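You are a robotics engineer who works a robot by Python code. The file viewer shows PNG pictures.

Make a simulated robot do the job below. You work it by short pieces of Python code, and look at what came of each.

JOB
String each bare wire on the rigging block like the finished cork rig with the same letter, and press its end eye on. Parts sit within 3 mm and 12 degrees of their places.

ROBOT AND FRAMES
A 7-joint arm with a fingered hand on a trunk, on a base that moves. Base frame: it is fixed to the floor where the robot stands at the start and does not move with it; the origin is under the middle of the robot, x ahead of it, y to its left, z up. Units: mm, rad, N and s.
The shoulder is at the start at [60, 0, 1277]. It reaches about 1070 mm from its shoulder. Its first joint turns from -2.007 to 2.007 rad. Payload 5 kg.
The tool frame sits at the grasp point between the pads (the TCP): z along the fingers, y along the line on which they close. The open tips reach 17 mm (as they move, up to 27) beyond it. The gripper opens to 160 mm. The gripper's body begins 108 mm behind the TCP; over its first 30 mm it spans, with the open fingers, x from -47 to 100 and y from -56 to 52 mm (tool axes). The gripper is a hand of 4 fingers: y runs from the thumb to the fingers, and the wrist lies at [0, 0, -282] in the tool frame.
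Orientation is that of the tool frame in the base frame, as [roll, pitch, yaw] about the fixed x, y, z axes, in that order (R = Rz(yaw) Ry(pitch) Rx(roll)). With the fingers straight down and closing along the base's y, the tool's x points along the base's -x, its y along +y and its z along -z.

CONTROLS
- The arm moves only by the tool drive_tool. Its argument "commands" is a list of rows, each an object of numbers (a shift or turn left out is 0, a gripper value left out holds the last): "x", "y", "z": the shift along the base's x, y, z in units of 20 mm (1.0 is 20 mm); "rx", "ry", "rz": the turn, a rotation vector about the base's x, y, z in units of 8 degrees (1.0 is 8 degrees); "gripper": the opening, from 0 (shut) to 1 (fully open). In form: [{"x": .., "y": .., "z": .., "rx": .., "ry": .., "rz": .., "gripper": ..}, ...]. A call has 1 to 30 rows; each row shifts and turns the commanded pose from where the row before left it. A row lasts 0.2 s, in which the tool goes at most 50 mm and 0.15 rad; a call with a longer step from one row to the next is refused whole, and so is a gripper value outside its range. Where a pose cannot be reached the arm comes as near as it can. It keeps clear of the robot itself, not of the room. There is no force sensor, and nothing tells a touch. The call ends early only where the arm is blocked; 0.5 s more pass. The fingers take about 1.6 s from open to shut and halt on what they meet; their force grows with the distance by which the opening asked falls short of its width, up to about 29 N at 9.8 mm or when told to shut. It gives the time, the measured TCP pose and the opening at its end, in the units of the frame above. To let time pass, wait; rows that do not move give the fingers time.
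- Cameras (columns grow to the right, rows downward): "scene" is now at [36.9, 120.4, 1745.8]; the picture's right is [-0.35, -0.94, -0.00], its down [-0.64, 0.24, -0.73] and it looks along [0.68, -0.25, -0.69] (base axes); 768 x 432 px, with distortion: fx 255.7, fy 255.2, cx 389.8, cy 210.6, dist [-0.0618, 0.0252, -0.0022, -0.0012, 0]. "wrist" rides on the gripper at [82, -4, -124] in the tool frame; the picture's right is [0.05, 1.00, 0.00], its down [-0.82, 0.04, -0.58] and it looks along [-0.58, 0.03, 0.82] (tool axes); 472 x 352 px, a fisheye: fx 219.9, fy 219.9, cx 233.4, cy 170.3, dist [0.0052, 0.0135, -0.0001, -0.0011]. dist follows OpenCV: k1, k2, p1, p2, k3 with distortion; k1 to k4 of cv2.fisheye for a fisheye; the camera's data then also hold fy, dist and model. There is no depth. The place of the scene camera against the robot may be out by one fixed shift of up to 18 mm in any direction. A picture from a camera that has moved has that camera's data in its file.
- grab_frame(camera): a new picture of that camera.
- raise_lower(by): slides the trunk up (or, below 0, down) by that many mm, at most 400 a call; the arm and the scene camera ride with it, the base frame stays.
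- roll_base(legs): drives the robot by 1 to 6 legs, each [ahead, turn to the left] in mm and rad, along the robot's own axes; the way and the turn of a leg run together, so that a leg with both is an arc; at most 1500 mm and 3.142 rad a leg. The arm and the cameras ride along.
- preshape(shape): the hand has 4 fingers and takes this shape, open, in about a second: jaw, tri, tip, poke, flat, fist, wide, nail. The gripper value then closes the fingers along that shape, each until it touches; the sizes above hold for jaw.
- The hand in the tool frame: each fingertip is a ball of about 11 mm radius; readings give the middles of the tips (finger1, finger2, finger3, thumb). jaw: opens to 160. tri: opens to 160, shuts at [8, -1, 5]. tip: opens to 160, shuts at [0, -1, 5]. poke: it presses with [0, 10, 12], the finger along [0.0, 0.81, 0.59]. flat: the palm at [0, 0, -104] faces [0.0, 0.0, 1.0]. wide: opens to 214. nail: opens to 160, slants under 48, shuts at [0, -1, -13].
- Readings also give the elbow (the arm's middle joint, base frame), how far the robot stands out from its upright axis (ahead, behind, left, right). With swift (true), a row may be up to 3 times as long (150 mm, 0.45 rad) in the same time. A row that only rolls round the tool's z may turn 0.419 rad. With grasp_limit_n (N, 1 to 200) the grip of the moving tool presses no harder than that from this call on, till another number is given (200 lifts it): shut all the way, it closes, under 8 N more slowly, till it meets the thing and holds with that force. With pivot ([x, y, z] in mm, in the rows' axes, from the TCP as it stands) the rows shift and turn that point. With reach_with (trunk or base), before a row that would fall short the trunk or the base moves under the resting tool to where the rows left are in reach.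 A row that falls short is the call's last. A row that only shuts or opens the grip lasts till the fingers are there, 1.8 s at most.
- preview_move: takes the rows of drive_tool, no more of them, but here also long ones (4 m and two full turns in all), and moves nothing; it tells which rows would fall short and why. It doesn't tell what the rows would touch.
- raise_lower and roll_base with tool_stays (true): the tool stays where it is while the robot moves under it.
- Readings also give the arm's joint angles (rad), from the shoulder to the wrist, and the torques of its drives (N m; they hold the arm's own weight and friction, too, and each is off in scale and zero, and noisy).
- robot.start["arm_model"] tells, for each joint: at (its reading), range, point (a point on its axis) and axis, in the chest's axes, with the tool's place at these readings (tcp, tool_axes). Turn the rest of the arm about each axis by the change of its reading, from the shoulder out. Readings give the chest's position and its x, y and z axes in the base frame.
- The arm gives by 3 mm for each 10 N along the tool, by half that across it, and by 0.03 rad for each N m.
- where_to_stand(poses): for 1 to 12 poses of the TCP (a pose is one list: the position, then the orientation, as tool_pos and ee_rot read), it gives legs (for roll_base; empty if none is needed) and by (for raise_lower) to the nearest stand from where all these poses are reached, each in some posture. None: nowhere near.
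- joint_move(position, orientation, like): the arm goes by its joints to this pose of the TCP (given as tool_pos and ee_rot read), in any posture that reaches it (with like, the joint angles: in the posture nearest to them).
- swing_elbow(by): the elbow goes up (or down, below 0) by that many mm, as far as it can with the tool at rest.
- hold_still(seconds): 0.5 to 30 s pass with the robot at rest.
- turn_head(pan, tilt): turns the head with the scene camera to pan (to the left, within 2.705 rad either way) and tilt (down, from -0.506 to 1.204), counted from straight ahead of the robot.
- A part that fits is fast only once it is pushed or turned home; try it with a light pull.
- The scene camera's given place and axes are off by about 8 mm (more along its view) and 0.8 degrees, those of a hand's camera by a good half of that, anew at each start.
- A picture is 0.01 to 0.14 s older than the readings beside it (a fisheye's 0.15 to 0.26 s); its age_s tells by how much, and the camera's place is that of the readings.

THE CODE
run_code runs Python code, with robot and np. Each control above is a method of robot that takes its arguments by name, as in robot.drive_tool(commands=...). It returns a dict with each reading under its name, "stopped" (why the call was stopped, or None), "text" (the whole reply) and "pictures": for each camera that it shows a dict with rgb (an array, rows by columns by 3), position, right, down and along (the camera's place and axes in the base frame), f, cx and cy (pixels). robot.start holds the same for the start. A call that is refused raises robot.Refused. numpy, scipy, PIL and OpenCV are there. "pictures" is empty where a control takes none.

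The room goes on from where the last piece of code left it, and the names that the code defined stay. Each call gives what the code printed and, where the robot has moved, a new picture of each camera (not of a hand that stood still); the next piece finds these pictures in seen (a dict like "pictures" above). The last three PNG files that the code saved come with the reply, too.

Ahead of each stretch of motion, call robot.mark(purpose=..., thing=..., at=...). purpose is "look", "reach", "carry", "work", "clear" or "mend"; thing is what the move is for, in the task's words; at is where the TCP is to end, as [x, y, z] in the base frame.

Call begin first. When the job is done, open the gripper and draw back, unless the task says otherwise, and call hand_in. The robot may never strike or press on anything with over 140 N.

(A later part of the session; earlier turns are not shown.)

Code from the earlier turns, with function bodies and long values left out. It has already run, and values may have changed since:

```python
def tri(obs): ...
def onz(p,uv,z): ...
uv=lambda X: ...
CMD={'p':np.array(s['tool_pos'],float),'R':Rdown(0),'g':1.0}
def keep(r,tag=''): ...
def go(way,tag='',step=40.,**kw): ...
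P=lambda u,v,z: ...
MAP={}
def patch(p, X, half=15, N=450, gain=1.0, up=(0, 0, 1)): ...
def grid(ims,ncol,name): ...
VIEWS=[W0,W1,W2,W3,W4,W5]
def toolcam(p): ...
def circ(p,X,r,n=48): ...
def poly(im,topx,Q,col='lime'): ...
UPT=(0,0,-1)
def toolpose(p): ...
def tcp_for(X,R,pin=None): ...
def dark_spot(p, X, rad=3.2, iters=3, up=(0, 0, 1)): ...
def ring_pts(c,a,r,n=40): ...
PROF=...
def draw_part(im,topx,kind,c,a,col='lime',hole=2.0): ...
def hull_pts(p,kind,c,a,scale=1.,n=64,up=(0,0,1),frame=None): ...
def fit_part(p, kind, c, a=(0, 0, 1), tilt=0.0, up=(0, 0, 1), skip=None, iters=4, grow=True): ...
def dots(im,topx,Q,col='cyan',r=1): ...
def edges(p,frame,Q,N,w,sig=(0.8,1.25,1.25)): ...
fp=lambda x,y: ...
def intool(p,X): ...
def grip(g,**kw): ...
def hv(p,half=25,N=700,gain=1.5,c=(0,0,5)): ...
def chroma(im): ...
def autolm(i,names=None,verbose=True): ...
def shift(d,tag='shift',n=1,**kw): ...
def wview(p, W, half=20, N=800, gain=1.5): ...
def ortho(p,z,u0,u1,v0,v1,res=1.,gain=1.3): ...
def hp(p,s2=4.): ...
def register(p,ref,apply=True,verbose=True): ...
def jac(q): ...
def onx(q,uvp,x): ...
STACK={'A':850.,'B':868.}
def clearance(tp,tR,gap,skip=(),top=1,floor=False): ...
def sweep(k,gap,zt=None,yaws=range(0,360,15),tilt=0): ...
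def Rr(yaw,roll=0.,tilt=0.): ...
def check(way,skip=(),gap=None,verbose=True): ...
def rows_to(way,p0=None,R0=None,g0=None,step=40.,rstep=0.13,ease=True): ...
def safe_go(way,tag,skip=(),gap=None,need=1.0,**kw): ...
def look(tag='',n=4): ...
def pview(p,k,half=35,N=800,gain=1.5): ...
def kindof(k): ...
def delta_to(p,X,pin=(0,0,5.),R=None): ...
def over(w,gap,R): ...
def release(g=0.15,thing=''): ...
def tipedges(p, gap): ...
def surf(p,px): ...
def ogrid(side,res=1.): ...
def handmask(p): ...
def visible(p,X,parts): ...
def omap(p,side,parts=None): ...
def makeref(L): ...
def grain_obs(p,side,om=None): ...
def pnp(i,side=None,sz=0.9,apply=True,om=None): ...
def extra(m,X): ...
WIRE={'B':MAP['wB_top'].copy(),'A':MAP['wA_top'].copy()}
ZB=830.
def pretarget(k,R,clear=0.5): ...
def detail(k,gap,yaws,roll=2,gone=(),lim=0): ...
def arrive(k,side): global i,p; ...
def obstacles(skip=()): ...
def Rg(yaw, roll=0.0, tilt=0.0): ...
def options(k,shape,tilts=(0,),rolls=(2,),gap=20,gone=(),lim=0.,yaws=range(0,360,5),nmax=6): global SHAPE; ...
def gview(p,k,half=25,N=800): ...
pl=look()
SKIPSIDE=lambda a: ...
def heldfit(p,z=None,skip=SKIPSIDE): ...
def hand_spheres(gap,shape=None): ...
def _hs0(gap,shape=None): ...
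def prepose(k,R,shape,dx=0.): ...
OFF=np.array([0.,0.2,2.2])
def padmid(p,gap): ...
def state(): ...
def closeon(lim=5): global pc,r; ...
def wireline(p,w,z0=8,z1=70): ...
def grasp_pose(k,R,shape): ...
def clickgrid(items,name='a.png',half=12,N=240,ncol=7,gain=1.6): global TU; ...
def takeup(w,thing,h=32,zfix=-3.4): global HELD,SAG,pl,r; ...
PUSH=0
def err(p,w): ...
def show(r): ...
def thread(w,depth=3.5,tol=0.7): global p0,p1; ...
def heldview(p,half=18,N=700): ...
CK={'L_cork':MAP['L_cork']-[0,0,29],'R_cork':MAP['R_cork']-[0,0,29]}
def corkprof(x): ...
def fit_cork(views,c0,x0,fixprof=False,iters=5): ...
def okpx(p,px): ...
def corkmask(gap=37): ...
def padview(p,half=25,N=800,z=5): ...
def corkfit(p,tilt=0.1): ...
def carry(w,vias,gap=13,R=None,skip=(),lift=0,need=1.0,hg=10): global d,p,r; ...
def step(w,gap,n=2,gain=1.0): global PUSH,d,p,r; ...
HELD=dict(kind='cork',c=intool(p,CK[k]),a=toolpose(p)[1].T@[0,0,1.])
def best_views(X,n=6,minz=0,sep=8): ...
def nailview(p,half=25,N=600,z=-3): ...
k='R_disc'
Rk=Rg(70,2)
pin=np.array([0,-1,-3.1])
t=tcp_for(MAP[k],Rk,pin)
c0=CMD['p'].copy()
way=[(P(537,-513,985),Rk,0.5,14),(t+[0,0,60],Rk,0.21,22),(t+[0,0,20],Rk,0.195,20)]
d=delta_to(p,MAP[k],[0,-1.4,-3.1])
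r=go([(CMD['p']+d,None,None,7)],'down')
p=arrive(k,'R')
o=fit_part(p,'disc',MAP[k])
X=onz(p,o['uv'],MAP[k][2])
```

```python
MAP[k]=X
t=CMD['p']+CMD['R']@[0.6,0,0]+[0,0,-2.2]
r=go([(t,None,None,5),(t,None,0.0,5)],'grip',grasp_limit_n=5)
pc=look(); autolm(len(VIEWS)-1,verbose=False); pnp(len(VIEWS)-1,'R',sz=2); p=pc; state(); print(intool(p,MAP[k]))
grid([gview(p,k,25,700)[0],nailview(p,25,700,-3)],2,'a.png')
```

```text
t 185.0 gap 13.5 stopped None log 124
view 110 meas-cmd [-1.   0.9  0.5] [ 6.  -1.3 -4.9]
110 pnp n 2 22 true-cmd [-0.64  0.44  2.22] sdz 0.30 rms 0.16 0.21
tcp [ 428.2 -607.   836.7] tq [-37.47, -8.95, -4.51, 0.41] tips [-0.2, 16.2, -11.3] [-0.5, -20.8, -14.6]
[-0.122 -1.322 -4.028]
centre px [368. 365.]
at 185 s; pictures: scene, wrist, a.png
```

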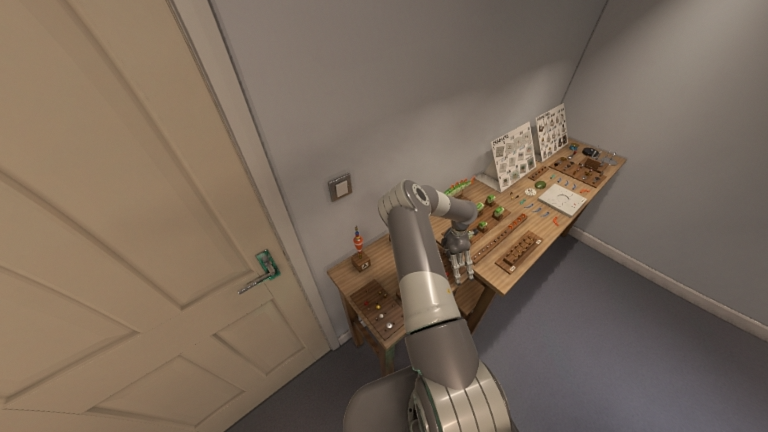

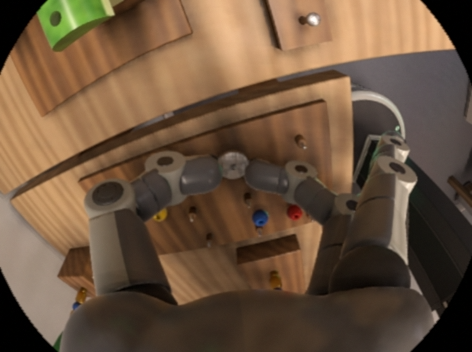

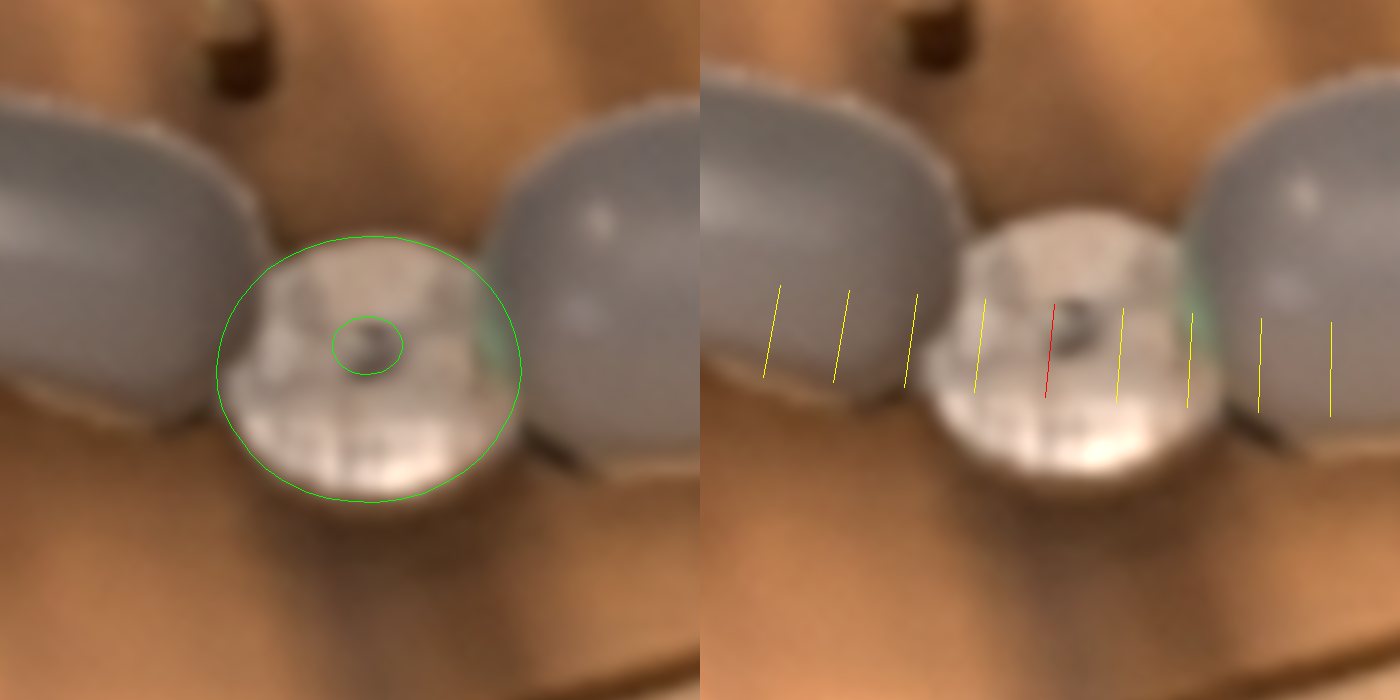

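```python
takeup('A','disc for wire A',h=24)
q=toolcam(pl); o=fit_part(q,'disc',HELD['c'],HELD['a'],tilt=0.2,up=UPT,skip=SKIPSIDE,grow=False); print(o['c'],o['a'],o['q'],o['n']); print(r['fingertips'])
grid([heldview(pc,18,700)[0],heldview(pl,18,700)[0]],2,'a.png')
```

```text
{'kind': 'disc', 'c': array([-0.122, -1.322, -4.028]), 'a': array([-0.006,  0.036, -0.999])}
t 186.1 gap 12.9 stopped None log 125
view 111 meas-cmd [ 0.7  1.1 -0. ] [ 6.3 -0.6 -6.3]
[ 0.485 -2.481 -3.576] [ 0.022 -0.019 -1.   ] 0.16636657333215088 24
[[29.7, 110.1, -2.8], [-0.2, 16.2, -11.3], [-30.1, 104.9, 0.7], [-0.5, -20.8, -14.6]]
at 186 s; pictures: scene, wrist, a.png
```

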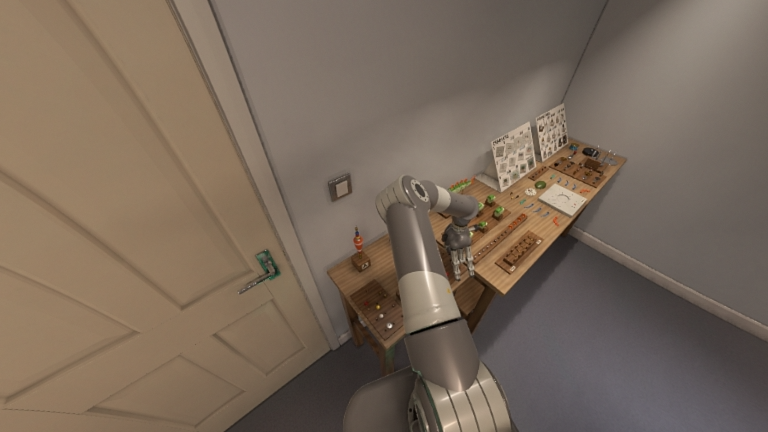

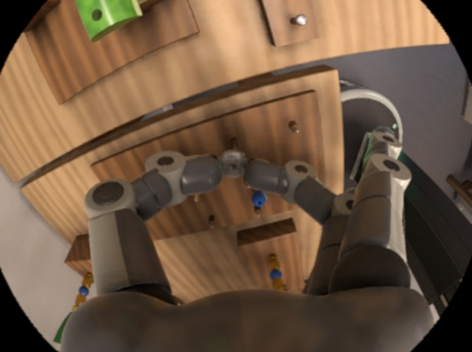

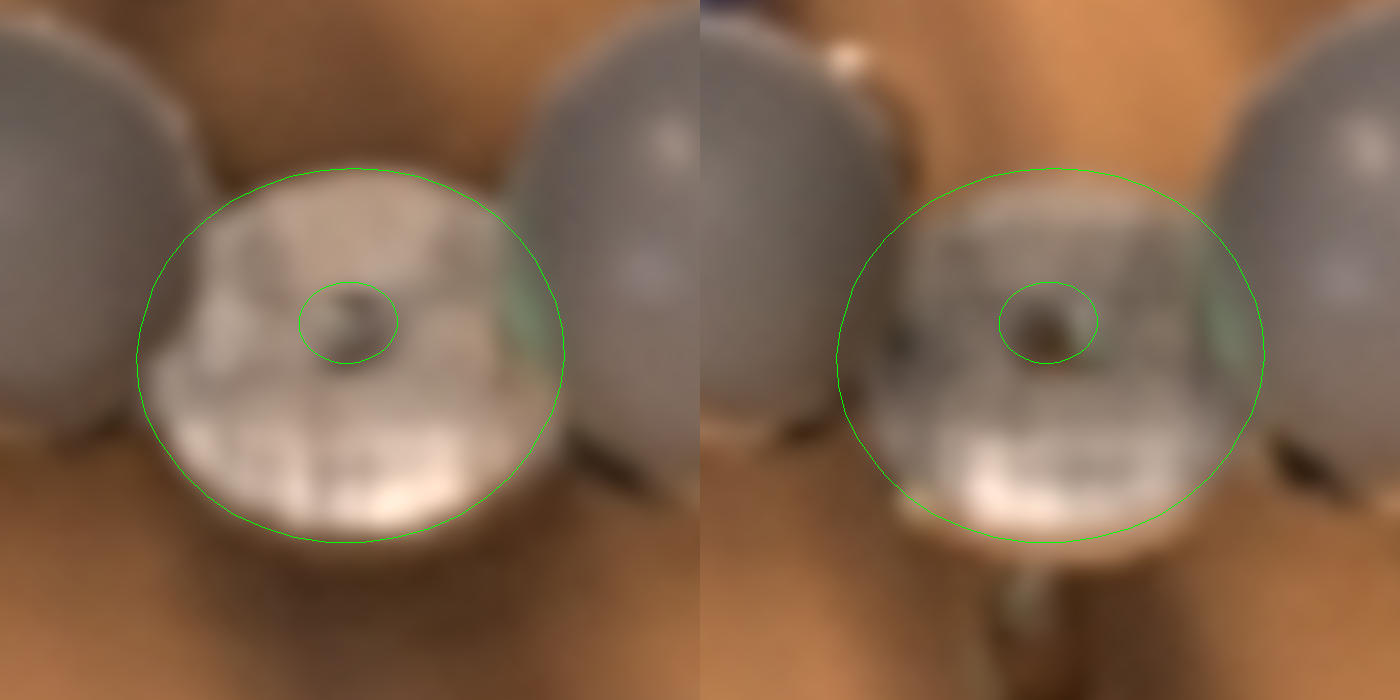

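```python
HELD['c']=np.array([-0.1,-1.5,-2.9]); HELD['a']=np.array([0,0.02,-1.]); RA=Rg(20,1.2)
carry('A',[(P(537,-505,985),Rg(60,2),0,36),(P(540,-450,1056),Rg(45,2),0,32),(P(536,-340,1064),Rg(27,1.5),0,38)],R=RA,gap=15)
grid([wview(p,WIRE['A'],22,700)[0],heldview(p)[0]],2,'a.png')
```

```text
clear [(21.2, 'R12', 'thumb'), (40.9, 'wireB', 'spare'), (30.6, 'wireA', 'spare'), (30.2, 'wireA', 'finger'), (18.6, 'wireA', 'thumb')]
t 189.6 gap 12.9 stopped None log 126
view 112 meas-cmd [0.1 1.9 0.5] [ 6.2  1.1 -0.2]
reg n 9730 corr 0.95 true-cmd [0.539 1.05  1.91 ] [ 0.005  0.    -0.   ]
wire-bore [ -0.54  -0.85 -14.7 ] tool [ 0.68 -1.12 14.68]
gap 14.7 goal px [350. 424.]
at 190 s; pictures: scene, wrist, a.png
```

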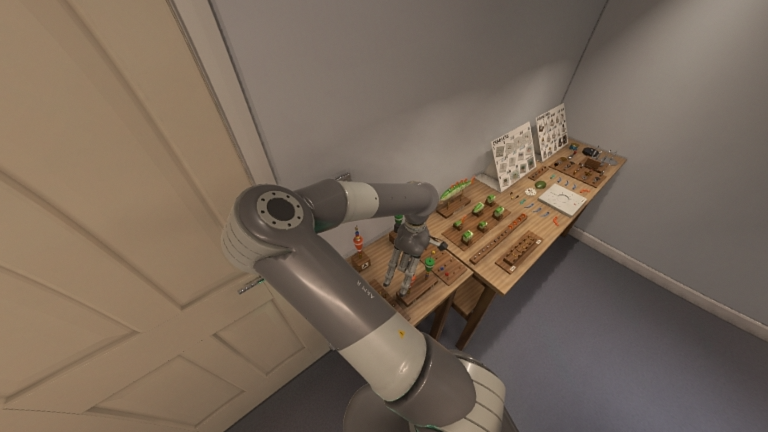

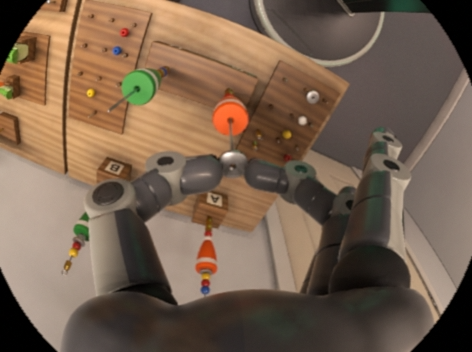

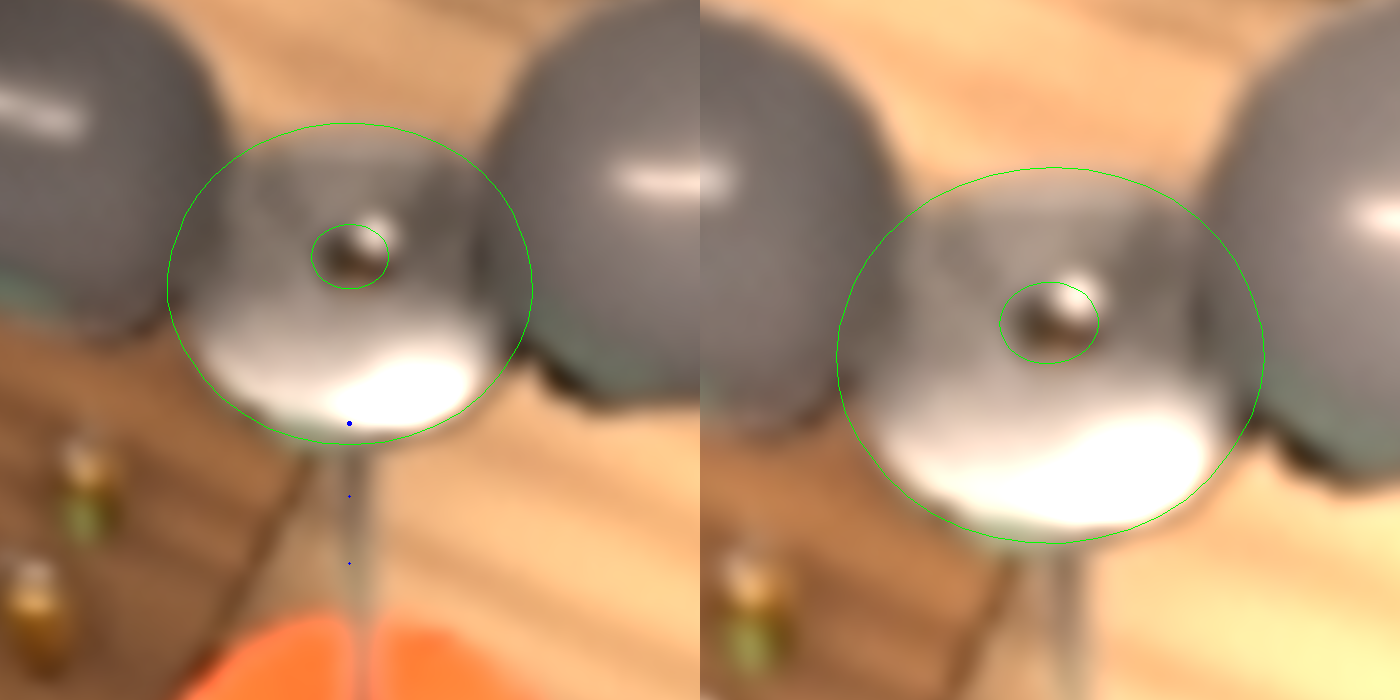

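```python
HELD['c']=np.array([-0.1,-1.7,-2.9]); d=err(p,'A'); thread('A',depth=3.0,tol=0.6)
```

```text
wire-bore [ -0.57  -0.65 -14.7 ] tool [ 0.68 -0.92 14.68]
t 190.2 gap 12.9 stopped None log 127
view 113 meas-cmd [0.5 0.7 0.7] [4.8 1.6 2.1]
wire-bore [-0.19  0.54 -4.57] tool [0.1  0.45 4.58]
push change -2.5 N
t 190.7 gap 12.9 stopped None log 128
view 114 meas-cmd [ 1.5  1.  -0. ] [4.4 1.6 2. ]
wire-bore [ 0.19  0.72 -1.34] tool [-0.31  0.65  1.35]
push change -1.1 N
t 191.0 gap 12.9 stopped None log 129
view 115 meas-cmd [1.4 0.5 0.4] [4.5 0.7 2.9]
wire-bore [-0.43  0.16  0.57] tool [ 0.4   0.25 -0.56]
push change -1.5 N
t 191.9 gap 12.9 stopped None log 130
view 116 meas-cmd [1.  1.5 0.8] [4.6 1.1 2.8]
wire-bore [-0.19 -0.52  1.95] tool [ 0.27 -0.43 -1.96]
push change 7.3 N
gap -0.57 goal px [220. 174.]
gap -1.95 goal px [220. 163.]
at 192 s; pictures: scene, wrist, a.png
```

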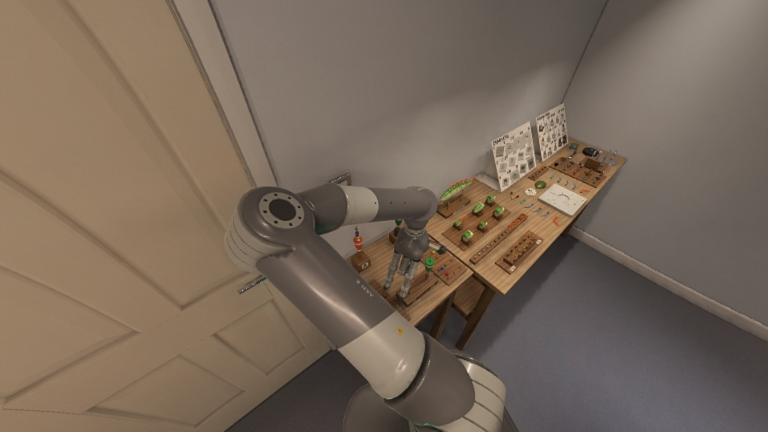

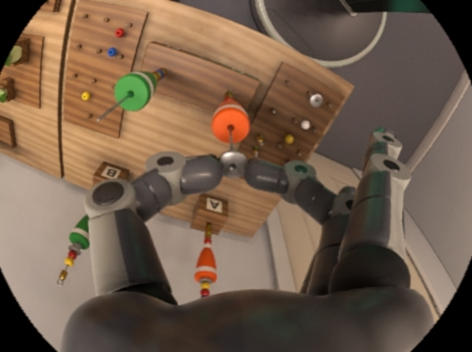

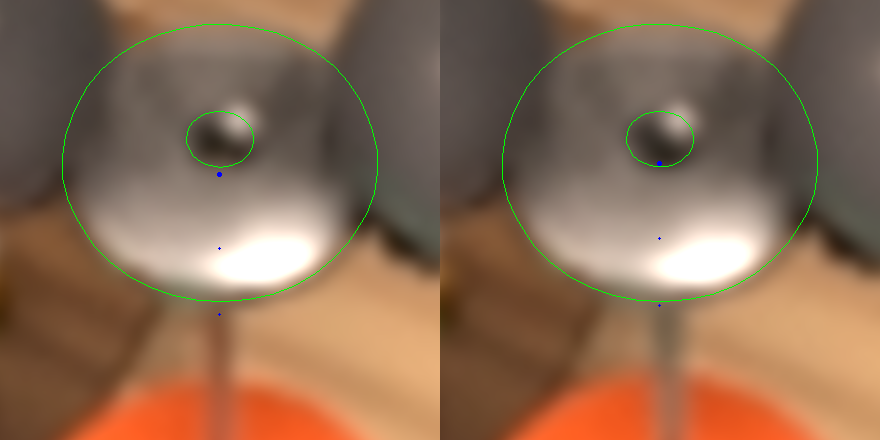

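```python
p0=p; p=step('A',-6,n=2,gain=0.5); grid([wview(pp,WIRE['A'],16,600,gain=1.4)[0] for pp in (p0,p)],2,'a.png')
```

```text
t 192.5 gap 12.8 stopped None log 131
view 117 meas-cmd [0.7 1.7 1.2] [5.3 1.  0.8]
wire-bore [-0.15 -0.17  5.52] tool [ 0.17 -0.   -5.52]
push change -4.1 N
gap -1.95 goal px [300. 223.]
gap -5.52 goal px [300. 184.]
at 193 s; pictures: scene, wrist, a.png
```

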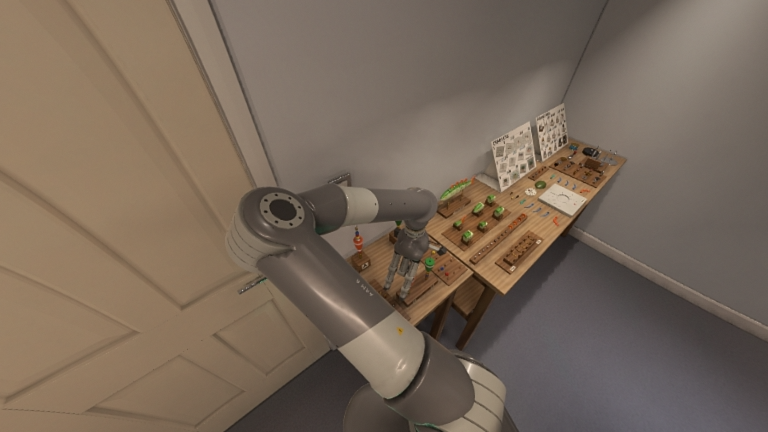

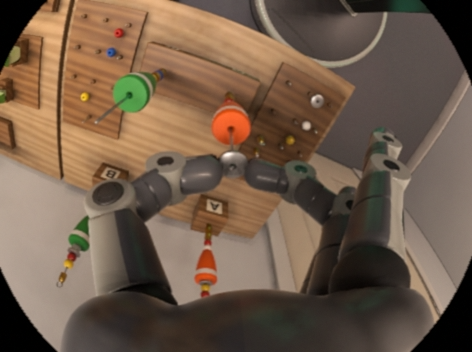

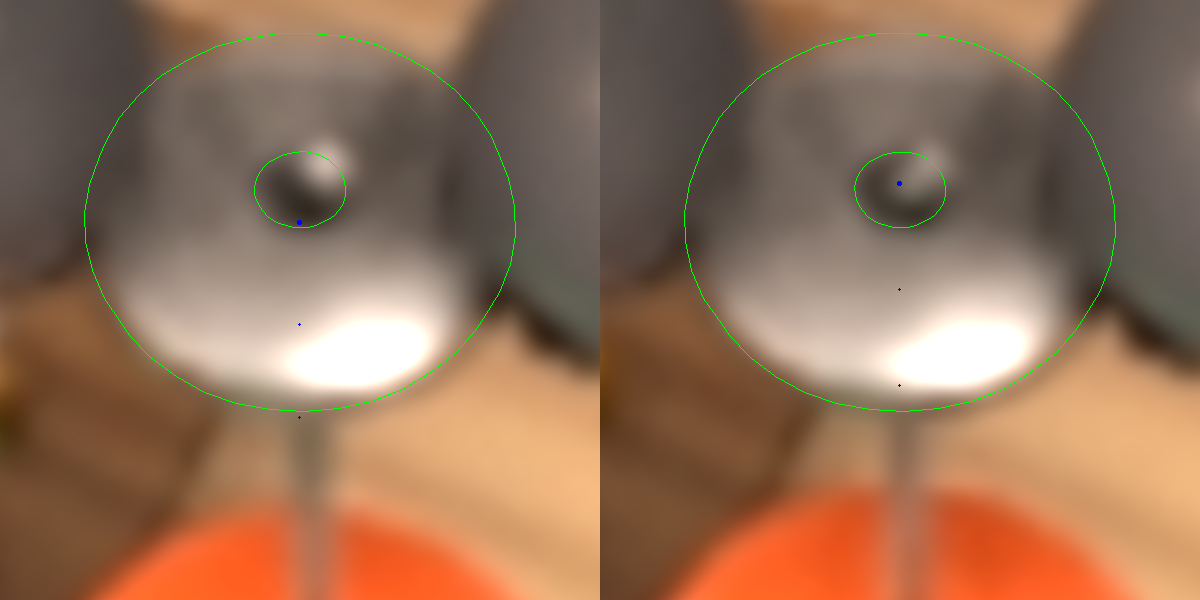

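```python
p=step('A',-18,n=2,gain=0.5); wview(p,WIRE['A'],18,500,gain=1.4)[0].save('a.png')
assert PUSH<8
release(0.19,'disc on wire A'); STACK['A']=972; SAG=False
for kk in ('R_yel','L_red','R_blue_f','R_red_f'):
    for SAG in (False,True):
        print(kk,SAG,options(kk,'nail',tilts=(0,),rolls=(1,),gap=21,yaws=range(-18,310,6),nmax=8,lim=-1))
SAG=False
```

```text
t 193.4 gap 12.8 stopped None log 132
view 118 meas-cmd [0.8 1.4 0.3] [6.5 1.  2.2]
wire-bore [-0.11 -0.88 18.58] tool [  0.24  -0.36 -18.59]
push change 0.1 N
gap -18.58 goal px [250.  47.]
t 194.9 gap 30.2 stopped None [0.2, 25.7, -10.7] [-0.2, -28.2, -13.3]
R_yel False [(9.2, -6, 0, 1, 'table/spare'), (7.3, -12, 0, 1, 'R22/thumb'), (3.9, -18, 0, 1, 'R22/thumb'), (3.6, 0, 0, 1, 'block/spare'), (3.2, 108, 0, 1, 'Rboard/spare'), (2.2, 198, 0, 1, 'fishboard/spare'), (2.2, 192, 0, 1, 'fishboard/spare'), (2.2, 186, 0, 1, 'fishboard/spare')]
R_yel True []
L_red False [(8.4, 24, 0, 1, 'L20/finger'), (7.5, 192, 0, 1, 'L_eye2/finger'), (7.5, 18, 0, 1, 'L_eye2/thumb'), (6.9, 30, 0, 1, 'L20/finger'), (6.2, 198, 0, 1, 'Lboard/spare'), (5.5, 186, 0, 1, 'L_eye2/finger'), (5.1, 210, 0, 1, 'L20/thumb'), (5.0, 36, 0, 1, 'L20/finger')]
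L_red True [(8.4, 24, 0, 1, 'L20/finger'), (7.5, 18, 0, 1, 'L_eye2/thumb'), (6.9, 30, 0, 1, 'L20/finger'), (5.0, 36, 0, 1, 'L20/finger'), (4.2, 12, 0, 1, 'L_eye2/thumb'), (4.1, -12, 0, 1, 'L21/thumb'), (2.9, 42, 0, 1, 'L20/finger'), (2.4, -6, 0, 1, 'L_eye2/thumb')]
R_blue_f False [(0.7, 48, 0, 1, 'R11/thumb'), (0.5, 222, 0, 1, 'R11/finger'), (0.0, 228, 0, 1, 'R_red_f/thumb'), (-0.2, 54, 0, 1, 'R_red_f/finger'), (-0.5, 114, 0, 1, 'R01/finger'), (-0.8, 108, 0, 1, 'R_red_f/finger')]
R_blue_f True []
R_red_f False [(0.2, 132, 0, 1, 'R10/thumb')]
R_red_f True []
at 195 s; pictures: scene, wrist, a.png
```

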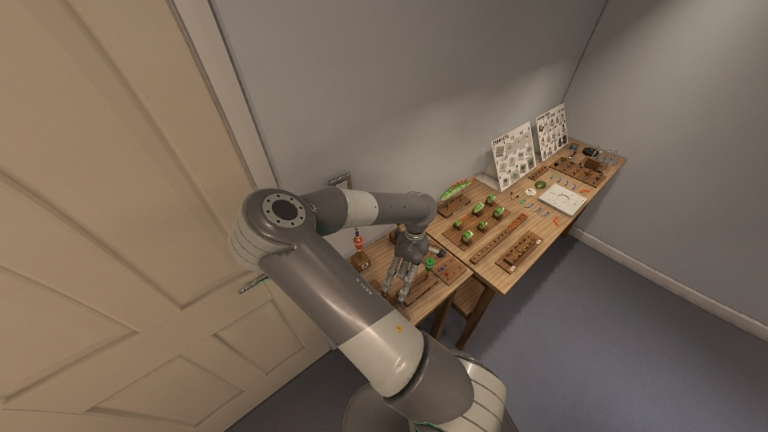

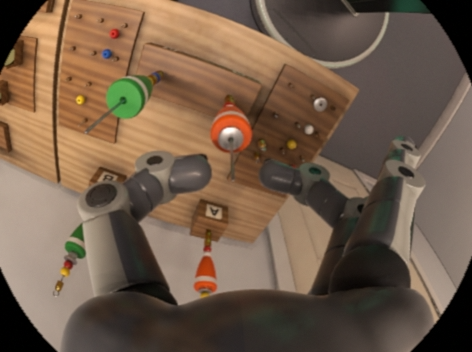

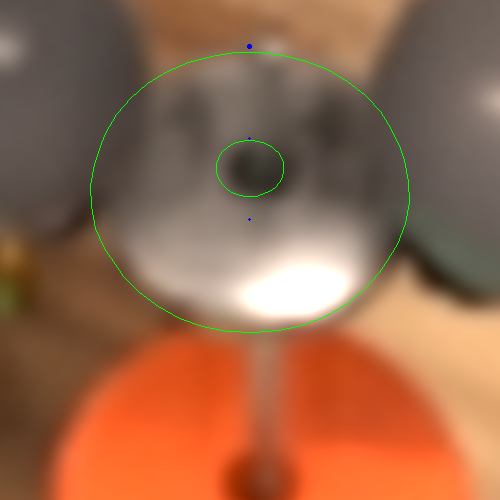

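```python
ims=[]
for kk,vs in (('R_yel',(102,101,17,47,32)),('L_red',(94,92,85,74,70)),('R_blue_f',(109,108,49,7,101)),('R_red_f',(109,110,49,7,6))):
    obs=[]
    for j in vs:
        o=fit_part(VIEWS[j],'bead',MAP[kk])
        if o['q']<.3 and o['n']>40: obs.append((VIEWS[j],o['uv']))
    X,e=tri(obs); Y=np.mean([onz(a,b,835.9) for a,b in obs],0); print(kk,uv(MAP[kk]).round(1),uv(X).round(1),e,uv(Y).round(1))
    for j in vs:
        im,topx,touv=patch(VIEWS[j],X,12,300,1.6); draw_part(im,topx,'bead',X,[0,0,1],hole=2.4); ims.append(im)
grid(ims,5,'a.png')
```

```text
R_yel [ 613.9 -484.7  837.5] [ 613.9 -484.9  836.6] [0.21, 0.15, 0.34, 0.2] [ 614.1 -484.9  835.9]
L_red [ 602.4 -111.1  835.5] [ 602.5 -111.   836.2] [0.27, 0.3, 0.09, 0.23, 0.35] [ 602.7 -110.9  835.9]
R_blue_f [ 530.4 -451.7  835.9] [ 530.6 -451.6  835.8] [0.17, 0.09, 0.32, 0.3] [ 530.6 -451.7  835.9]
R_red_f [ 499.3 -447.5  835.6] [ 499.3 -447.6  835.6] [0.53, 0.17, 0.29, 0.89, 0.73] [ 499.3 -447.8  835.9]
at 195 s; pictures: a.png
```

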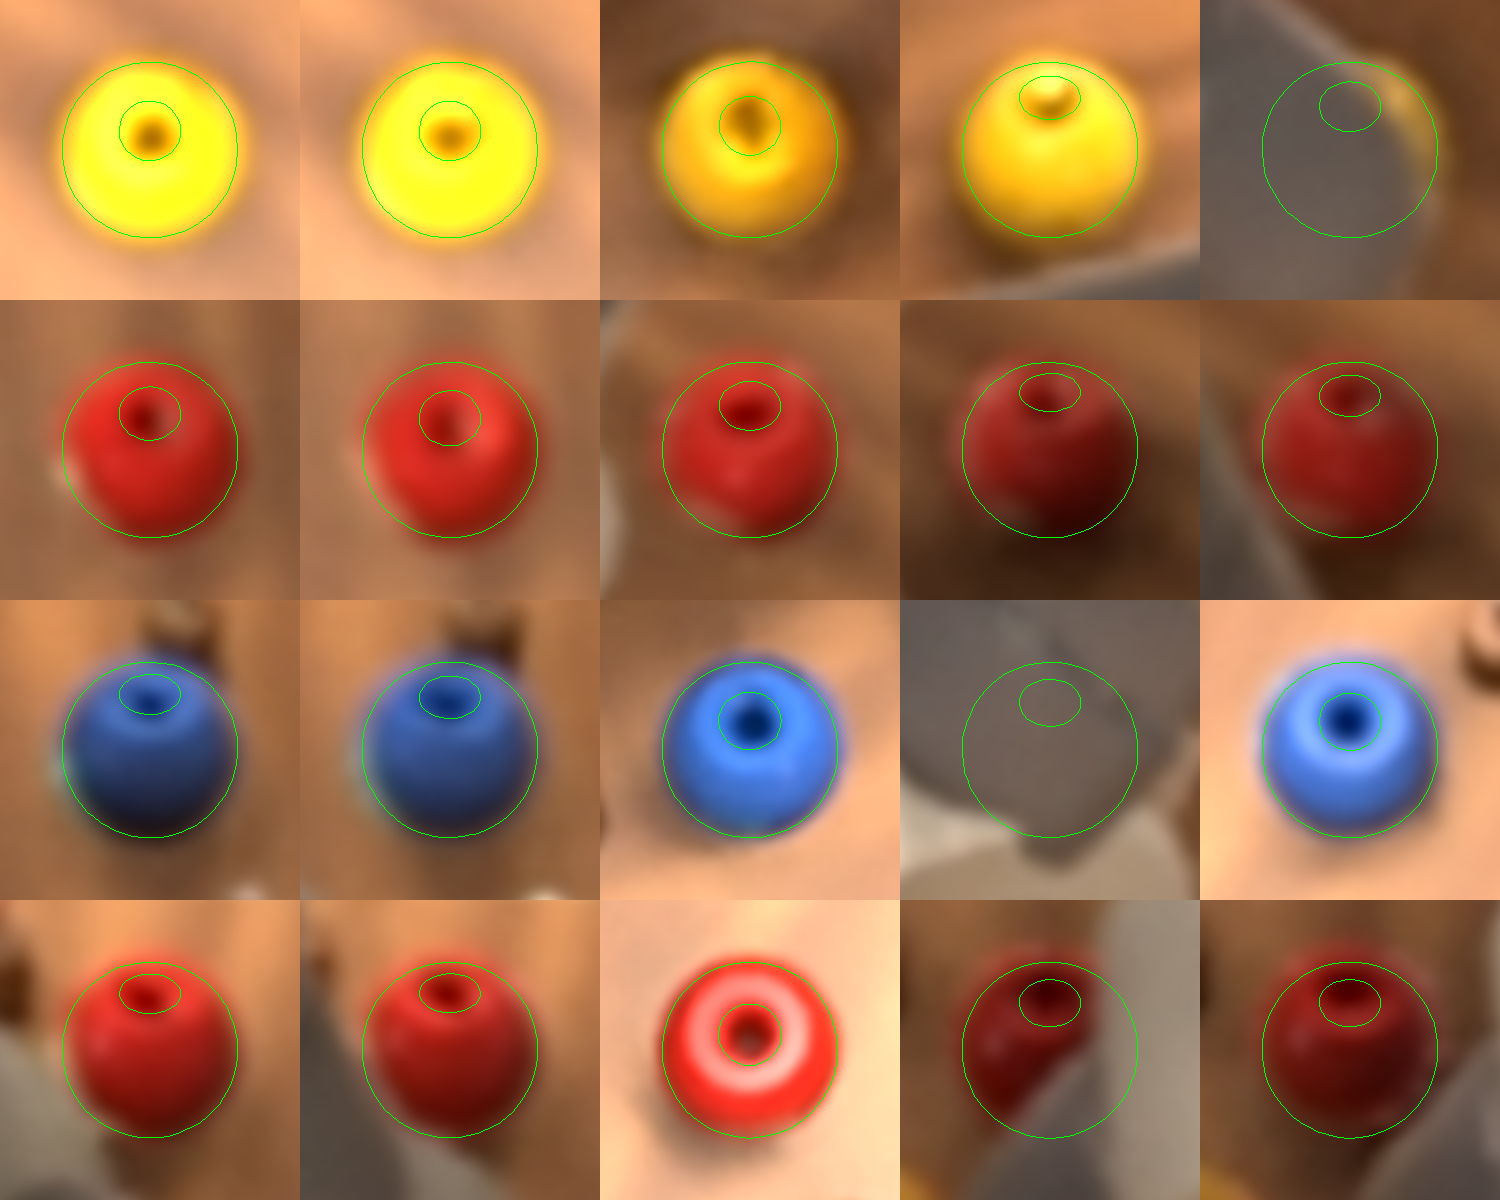

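```python
k='R_yel'; MAP[k]=P(614.1,-484.9,836.0); MAP['L_red']=P(602.6,-111,835.9); MAP['R_blue_f']=P(530.6,-451.7,835.9); MAP['R_red_f']=P(499.3,-447.7,835.9)
Rk=Rg(-6,1.5); tp,pin=prepose(k,Rk,'nail',dx=-0.5); print(uv(tp),pin); t=tp-OFF
robot.mark(purpose='reach',thing='yellow bead for wire A',at=list(t))
c0=CMD['p'].copy()
way=[(c0+[0,0,28]+CMD['R']@[-10,0,0],None,None,15),(P(590,-320,1050),Rg(10,1.5),0.15,36),(P(613,-440,1010),Rk,0.125,42),(P(614,-482,920),Rk,0.125,34),(t+[0,0,21],Rk,0.125,24)]
r=safe_go(way,'pre R_yel',need=3); p=arrive(k,'R'); state(); print(intool(p,MAP[k]))
grid([pview(p,k,40,600)[0],nailview(p,25,600,-12)],2,'a.png')
```

```text
[ 613.702 -483.796  830.486] [-0.5   -0.917 -5.54 ]
clear [(12.1, 'wireA', 'thumb'), (19.3, 'wireA', 'finger'), (26.5, 'wireA', 'spare'), (30.1, 'corkB', 'spare'), (16.8, 'R_yel', 'thumb')]
t 198.4 gap 19.7 stopped None log 134
view 119 meas-cmd [-0.3  1.1 -0.6] [ 3.3 -1.2 -1.3]
119 pnp n 2 50 true-cmd [-0.95  0.75  2.37] sdz 0.21 rms 0.31 0.48
fit [ 614.5 -484.9  836. ] shift [ 0.4 -0.1  0. ] g 0.31 q 0.17 n 64
tcp [ 510.2 -590.5  851.7] tq [-36.78, -11.13, -2.67, 0.44] tips [0.4, 20.0, -12.4] [0.3, -22.8, -14.2]
[-1.905 -1.824 15.621]
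at 198 s; pictures: scene, wrist, a.png
```

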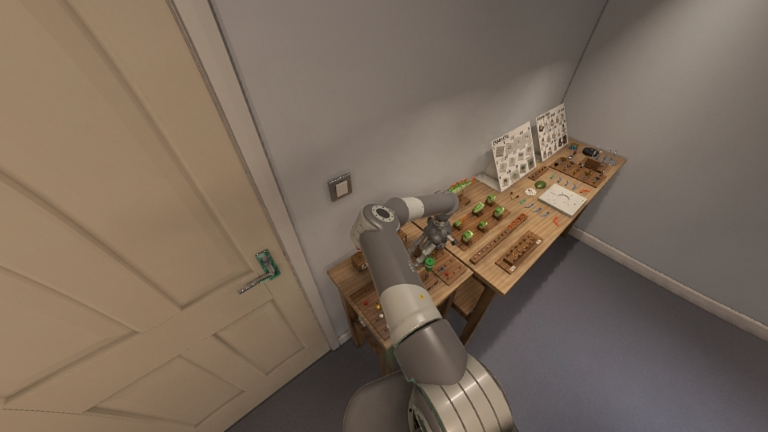

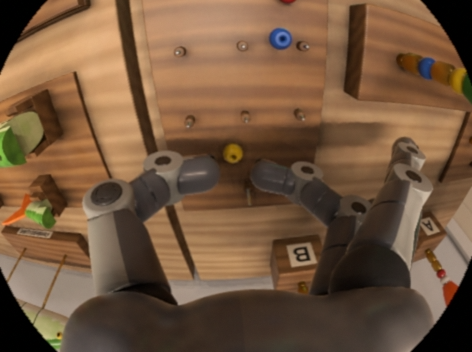

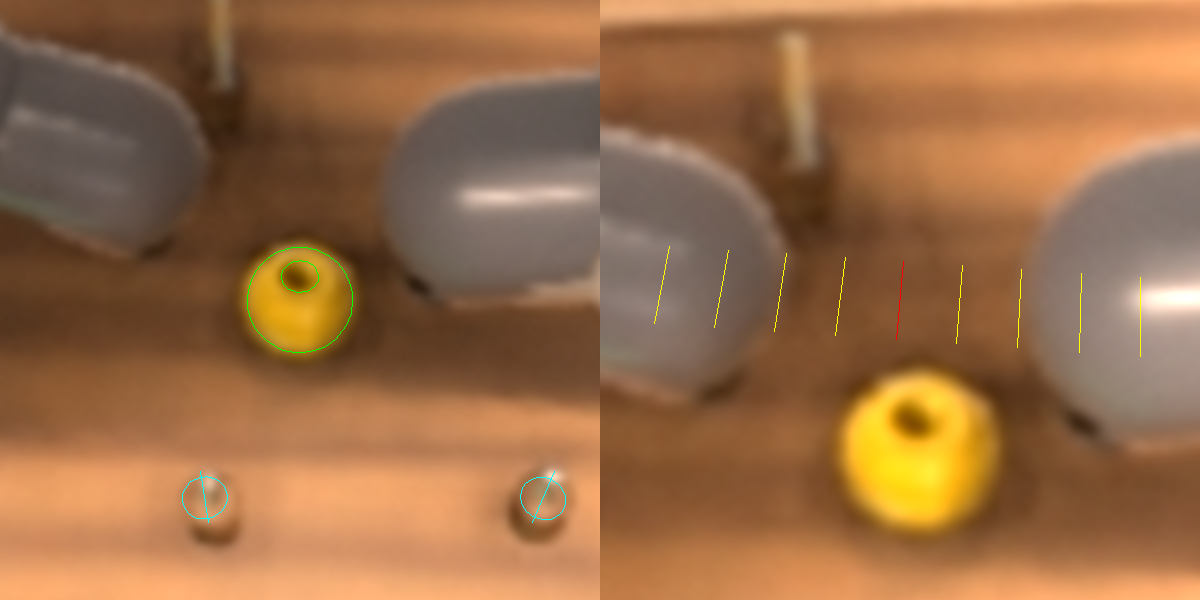

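```python
_obst0=obstacles
def obstacles(skip=()):
    O=_obst0(skip)
    for kk in ('R_cork','L_cork'): X=CK[kk]; O+=[(X[0],X[1],ZB,ZB+6,4.5,'peg'+kk),(X[0],X[1],ZB,876,1.5,'peg'+kk)]
    return O
def godown(pin=(-0.5,-1.2,-5.3),stp=7.5):
    global r,p,e
    d=delta_to(p,MAP[k],pin); r=go([(CMD['p']+d,None,None,stp)],'down'); p=arrive(k,k[0]); state(); e=intool(p,MAP[k]); print('in tool',e.round(2))
godown(); grid([gview(p,k,25,600)[0],nailview(p,25,600,-5)],2,'a.png')
```

```text
part in tool [-1.91 -1.82 15.62] move [  1.49  -0.39 -20.92]
t 199.5 gap 19.7 stopped None log 135
view 120 meas-cmd [-0.4  1.9  0.4] [ 4.  -3.  -2.7]
120 pnp n 2 49 true-cmd [-0.93  0.97  2.24] sdz 0.18 rms 0.2 0.5
fit [ 614.6 -485.   836. ] shift [ 0.  -0.1  0. ] g 0.45 q 0.26 n 64
tcp [ 511.8 -590.7  830.6] tq [-37.95, -11.14, -2.24, 0.46] tips [0.4, 20.0, -12.4] [0.3, -22.8, -14.2]
in tool [-0.61 -1.49 -5.44]
centre px [318. 299.]
at 199 s; pictures: scene, wrist, a.png
```

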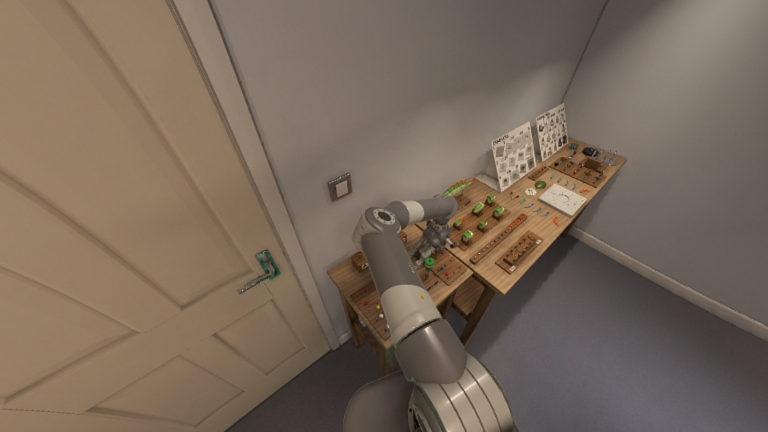

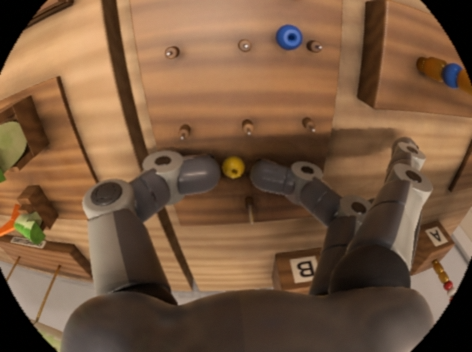

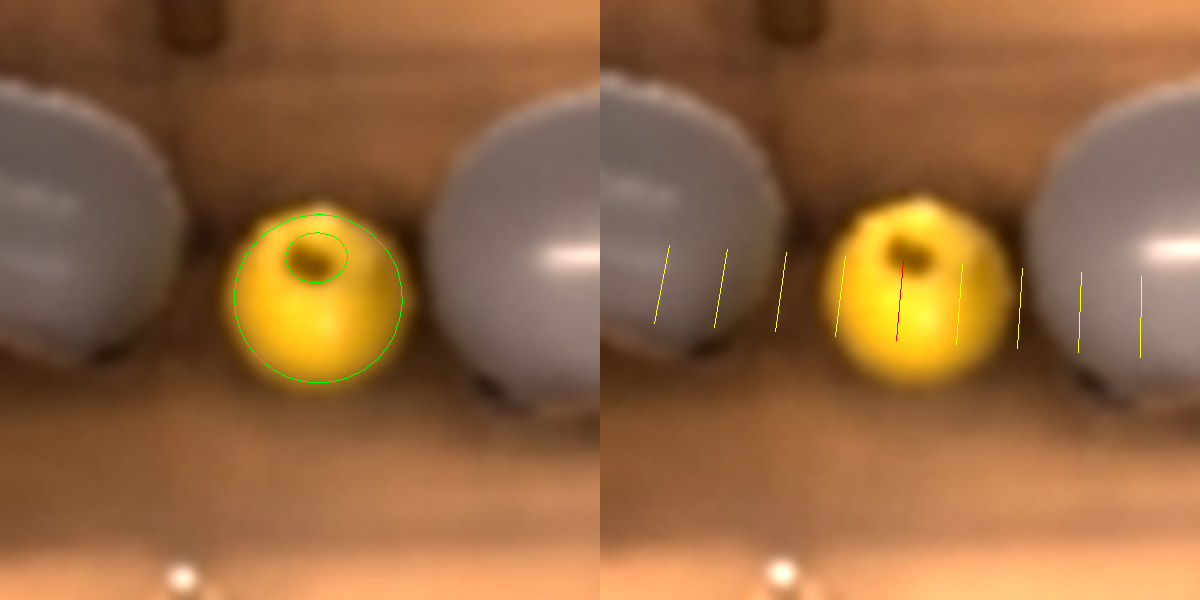

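```python
closeon(); takeup('A','yellow bead for wire A'); print(HELD, r['fingertips'])
grid([heldview(pc,15,600)[0],heldview(pl,15,600)[0]],2,'a.png')
```

```text
t 200.8 gap 8.2 stopped None [0.6, 13.4, -12.3] [0.1, -16.1, -14.1]
view 121 meas-cmd [-0.1  2.   0.7] [ 3.3 -2.5 -1.6]
121 pnp n 0 48 true-cmd [-1.15  1.33  3.32] sdz 0.20 rms None 0.49
tcp [ 511.5 -590.3  831.7] [-37.02, -10.48, -3.31, 0.38]
{'kind': 'bead', 'c': array([-0.914, -1.817, -4.368]), 'a': array([-0.007,  0.033, -0.999])}
t 202.0 gap 7.3 stopped None log 137
view 122 meas-cmd [-0.3  3.   0.7] [ 3.4 -2.4 -1.2]
held fit [-0.74 -1.15 -3.4 ] g 0.58 q 0.13 n 34
{'kind': 'bead', 'c': array([-0.736, -1.35 , -3.4  ]), 'a': array([-0.007,  0.033, -0.999])} [[29.8, 101.4, 2.2], [0.6, 13.4, -12.3], [-30.3, 101.3, 1.8], [0.1, -16.1, -14.1]]
at 202 s; pictures: scene, wrist, a.png
```

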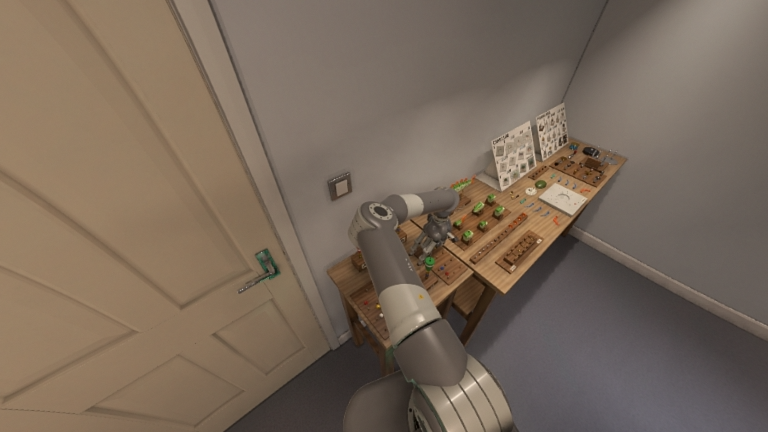

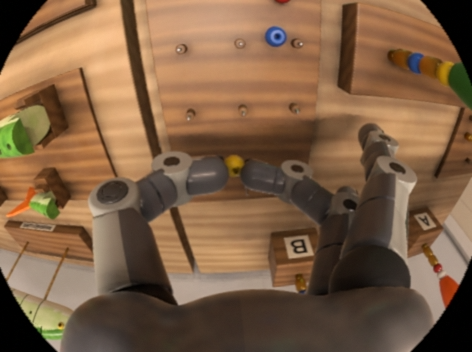

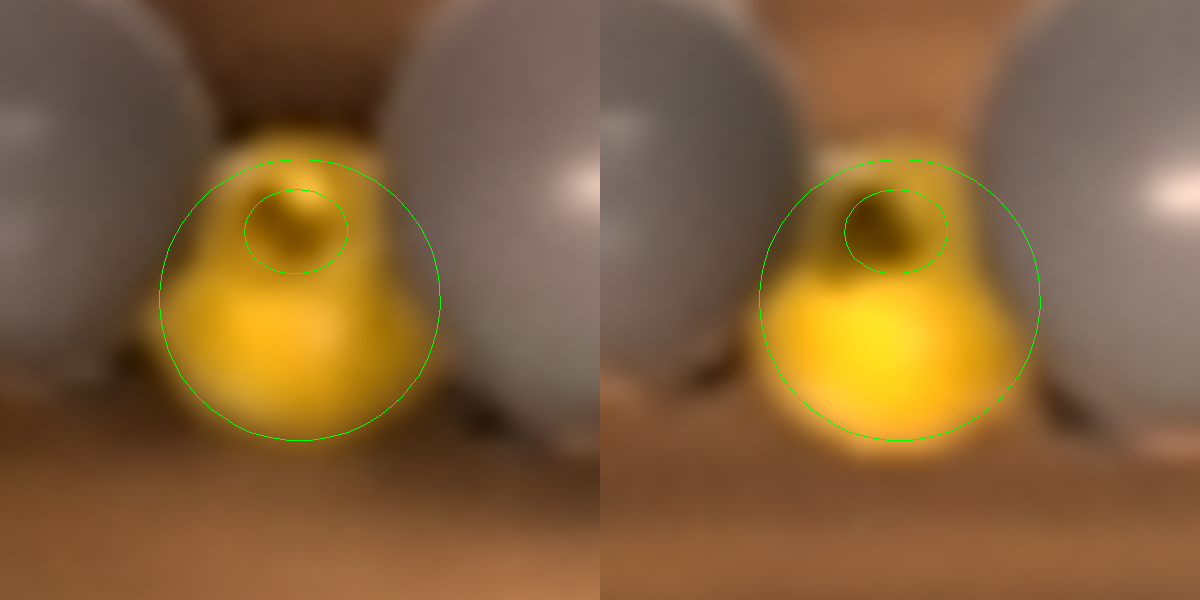

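```python
HELD['c'][1]=-0.9; RA=Rg(20,1.6)
carry('A',[(P(615,-475,985),Rg(-3,1.5),0,36),(P(602,-400,1052),Rg(6,1.5),0,36),(P(555,-295,1060),Rg(17,1.5),0,40)],R=RA,gap=13)
heldfit(p); grid([wview(p,WIRE['A'],18,600)[0],heldview(p,15,600)[0]],2,'a.png')
```

```text
clear [(21.3, 'block', 'spare'), (32.3, 'wireB', 'spare'), (17.4, 'wireA', 'spare'), (31.1, 'wireA', 'finger'), (19.6, 'wireA', 'thumb')]
t 205.3 gap 7.3 stopped None log 138
view 123 meas-cmd [0.1 2.3 1. ] [ 1.7 -0.2 -0.7]
reg n 9732 corr 0.95 true-cmd [0.44  1.312 1.534] [ 0.002 -0.001 -0.002]
wire-bore [ -0.44  -1.12 -12.33] tool [ 0.64 -1.39 12.3 ]
held fit [-0.78 -1.07 -3.4 ] g 0.34 q 0.10 n 30
gap 12.33 goal px [300. 387.]
at 205 s; pictures: scene, wrist, a.png
```

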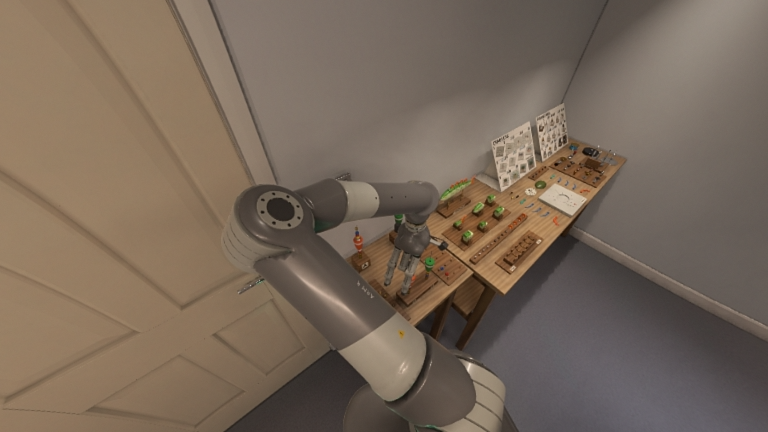

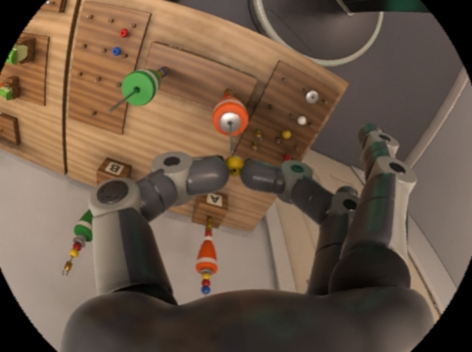

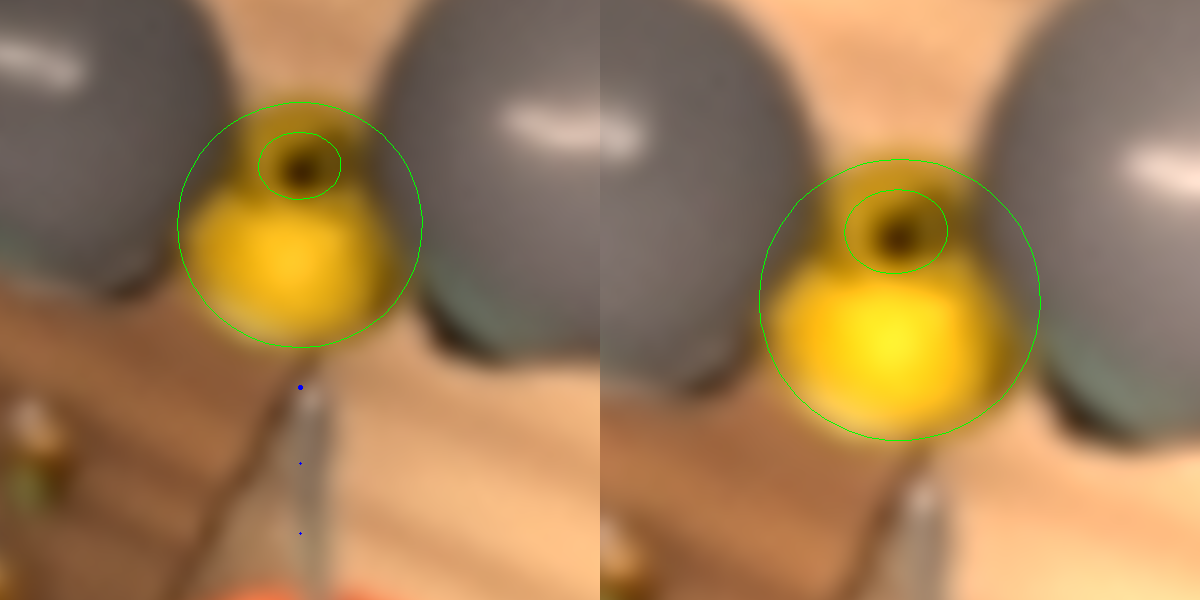

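```python
thread('A')
def finish(w,depth=17.5,maxpush=8):
    global p
    p=step(w,-depth,n=3,gain=0.6); heldfit(p); wview(p,WIRE[w],16,500,gain=1.4)[0].save('b.png')
heldfit(p)
```

```text
t 206.2 gap 7.3 stopped None log 139
view 124 meas-cmd [0.3 2.2 0.5] [ 2.5  0.3 -1.7]
wire-bore [ 0.19  0.24 -2.97] tool [-0.22  0.12  2.97]
push change -1.2 N
t 207.1 gap 7.3 stopped None log 140
view 125 meas-cmd [1.3 2.2 0.4] [ 2.7  0.4 -1.9]
wire-bore [-0.38 -0.07  2.67] tool [ 0.38  0.07 -2.67]
push change -1.0 N
gap 2.97 goal px [220. 227.]
gap -2.67 goal px [220. 184.]
held fit [-0.92 -1.13 -3.4 ] g 0.35 q 0.15 n 31
at 207 s; pictures: scene, wrist, a.png
```

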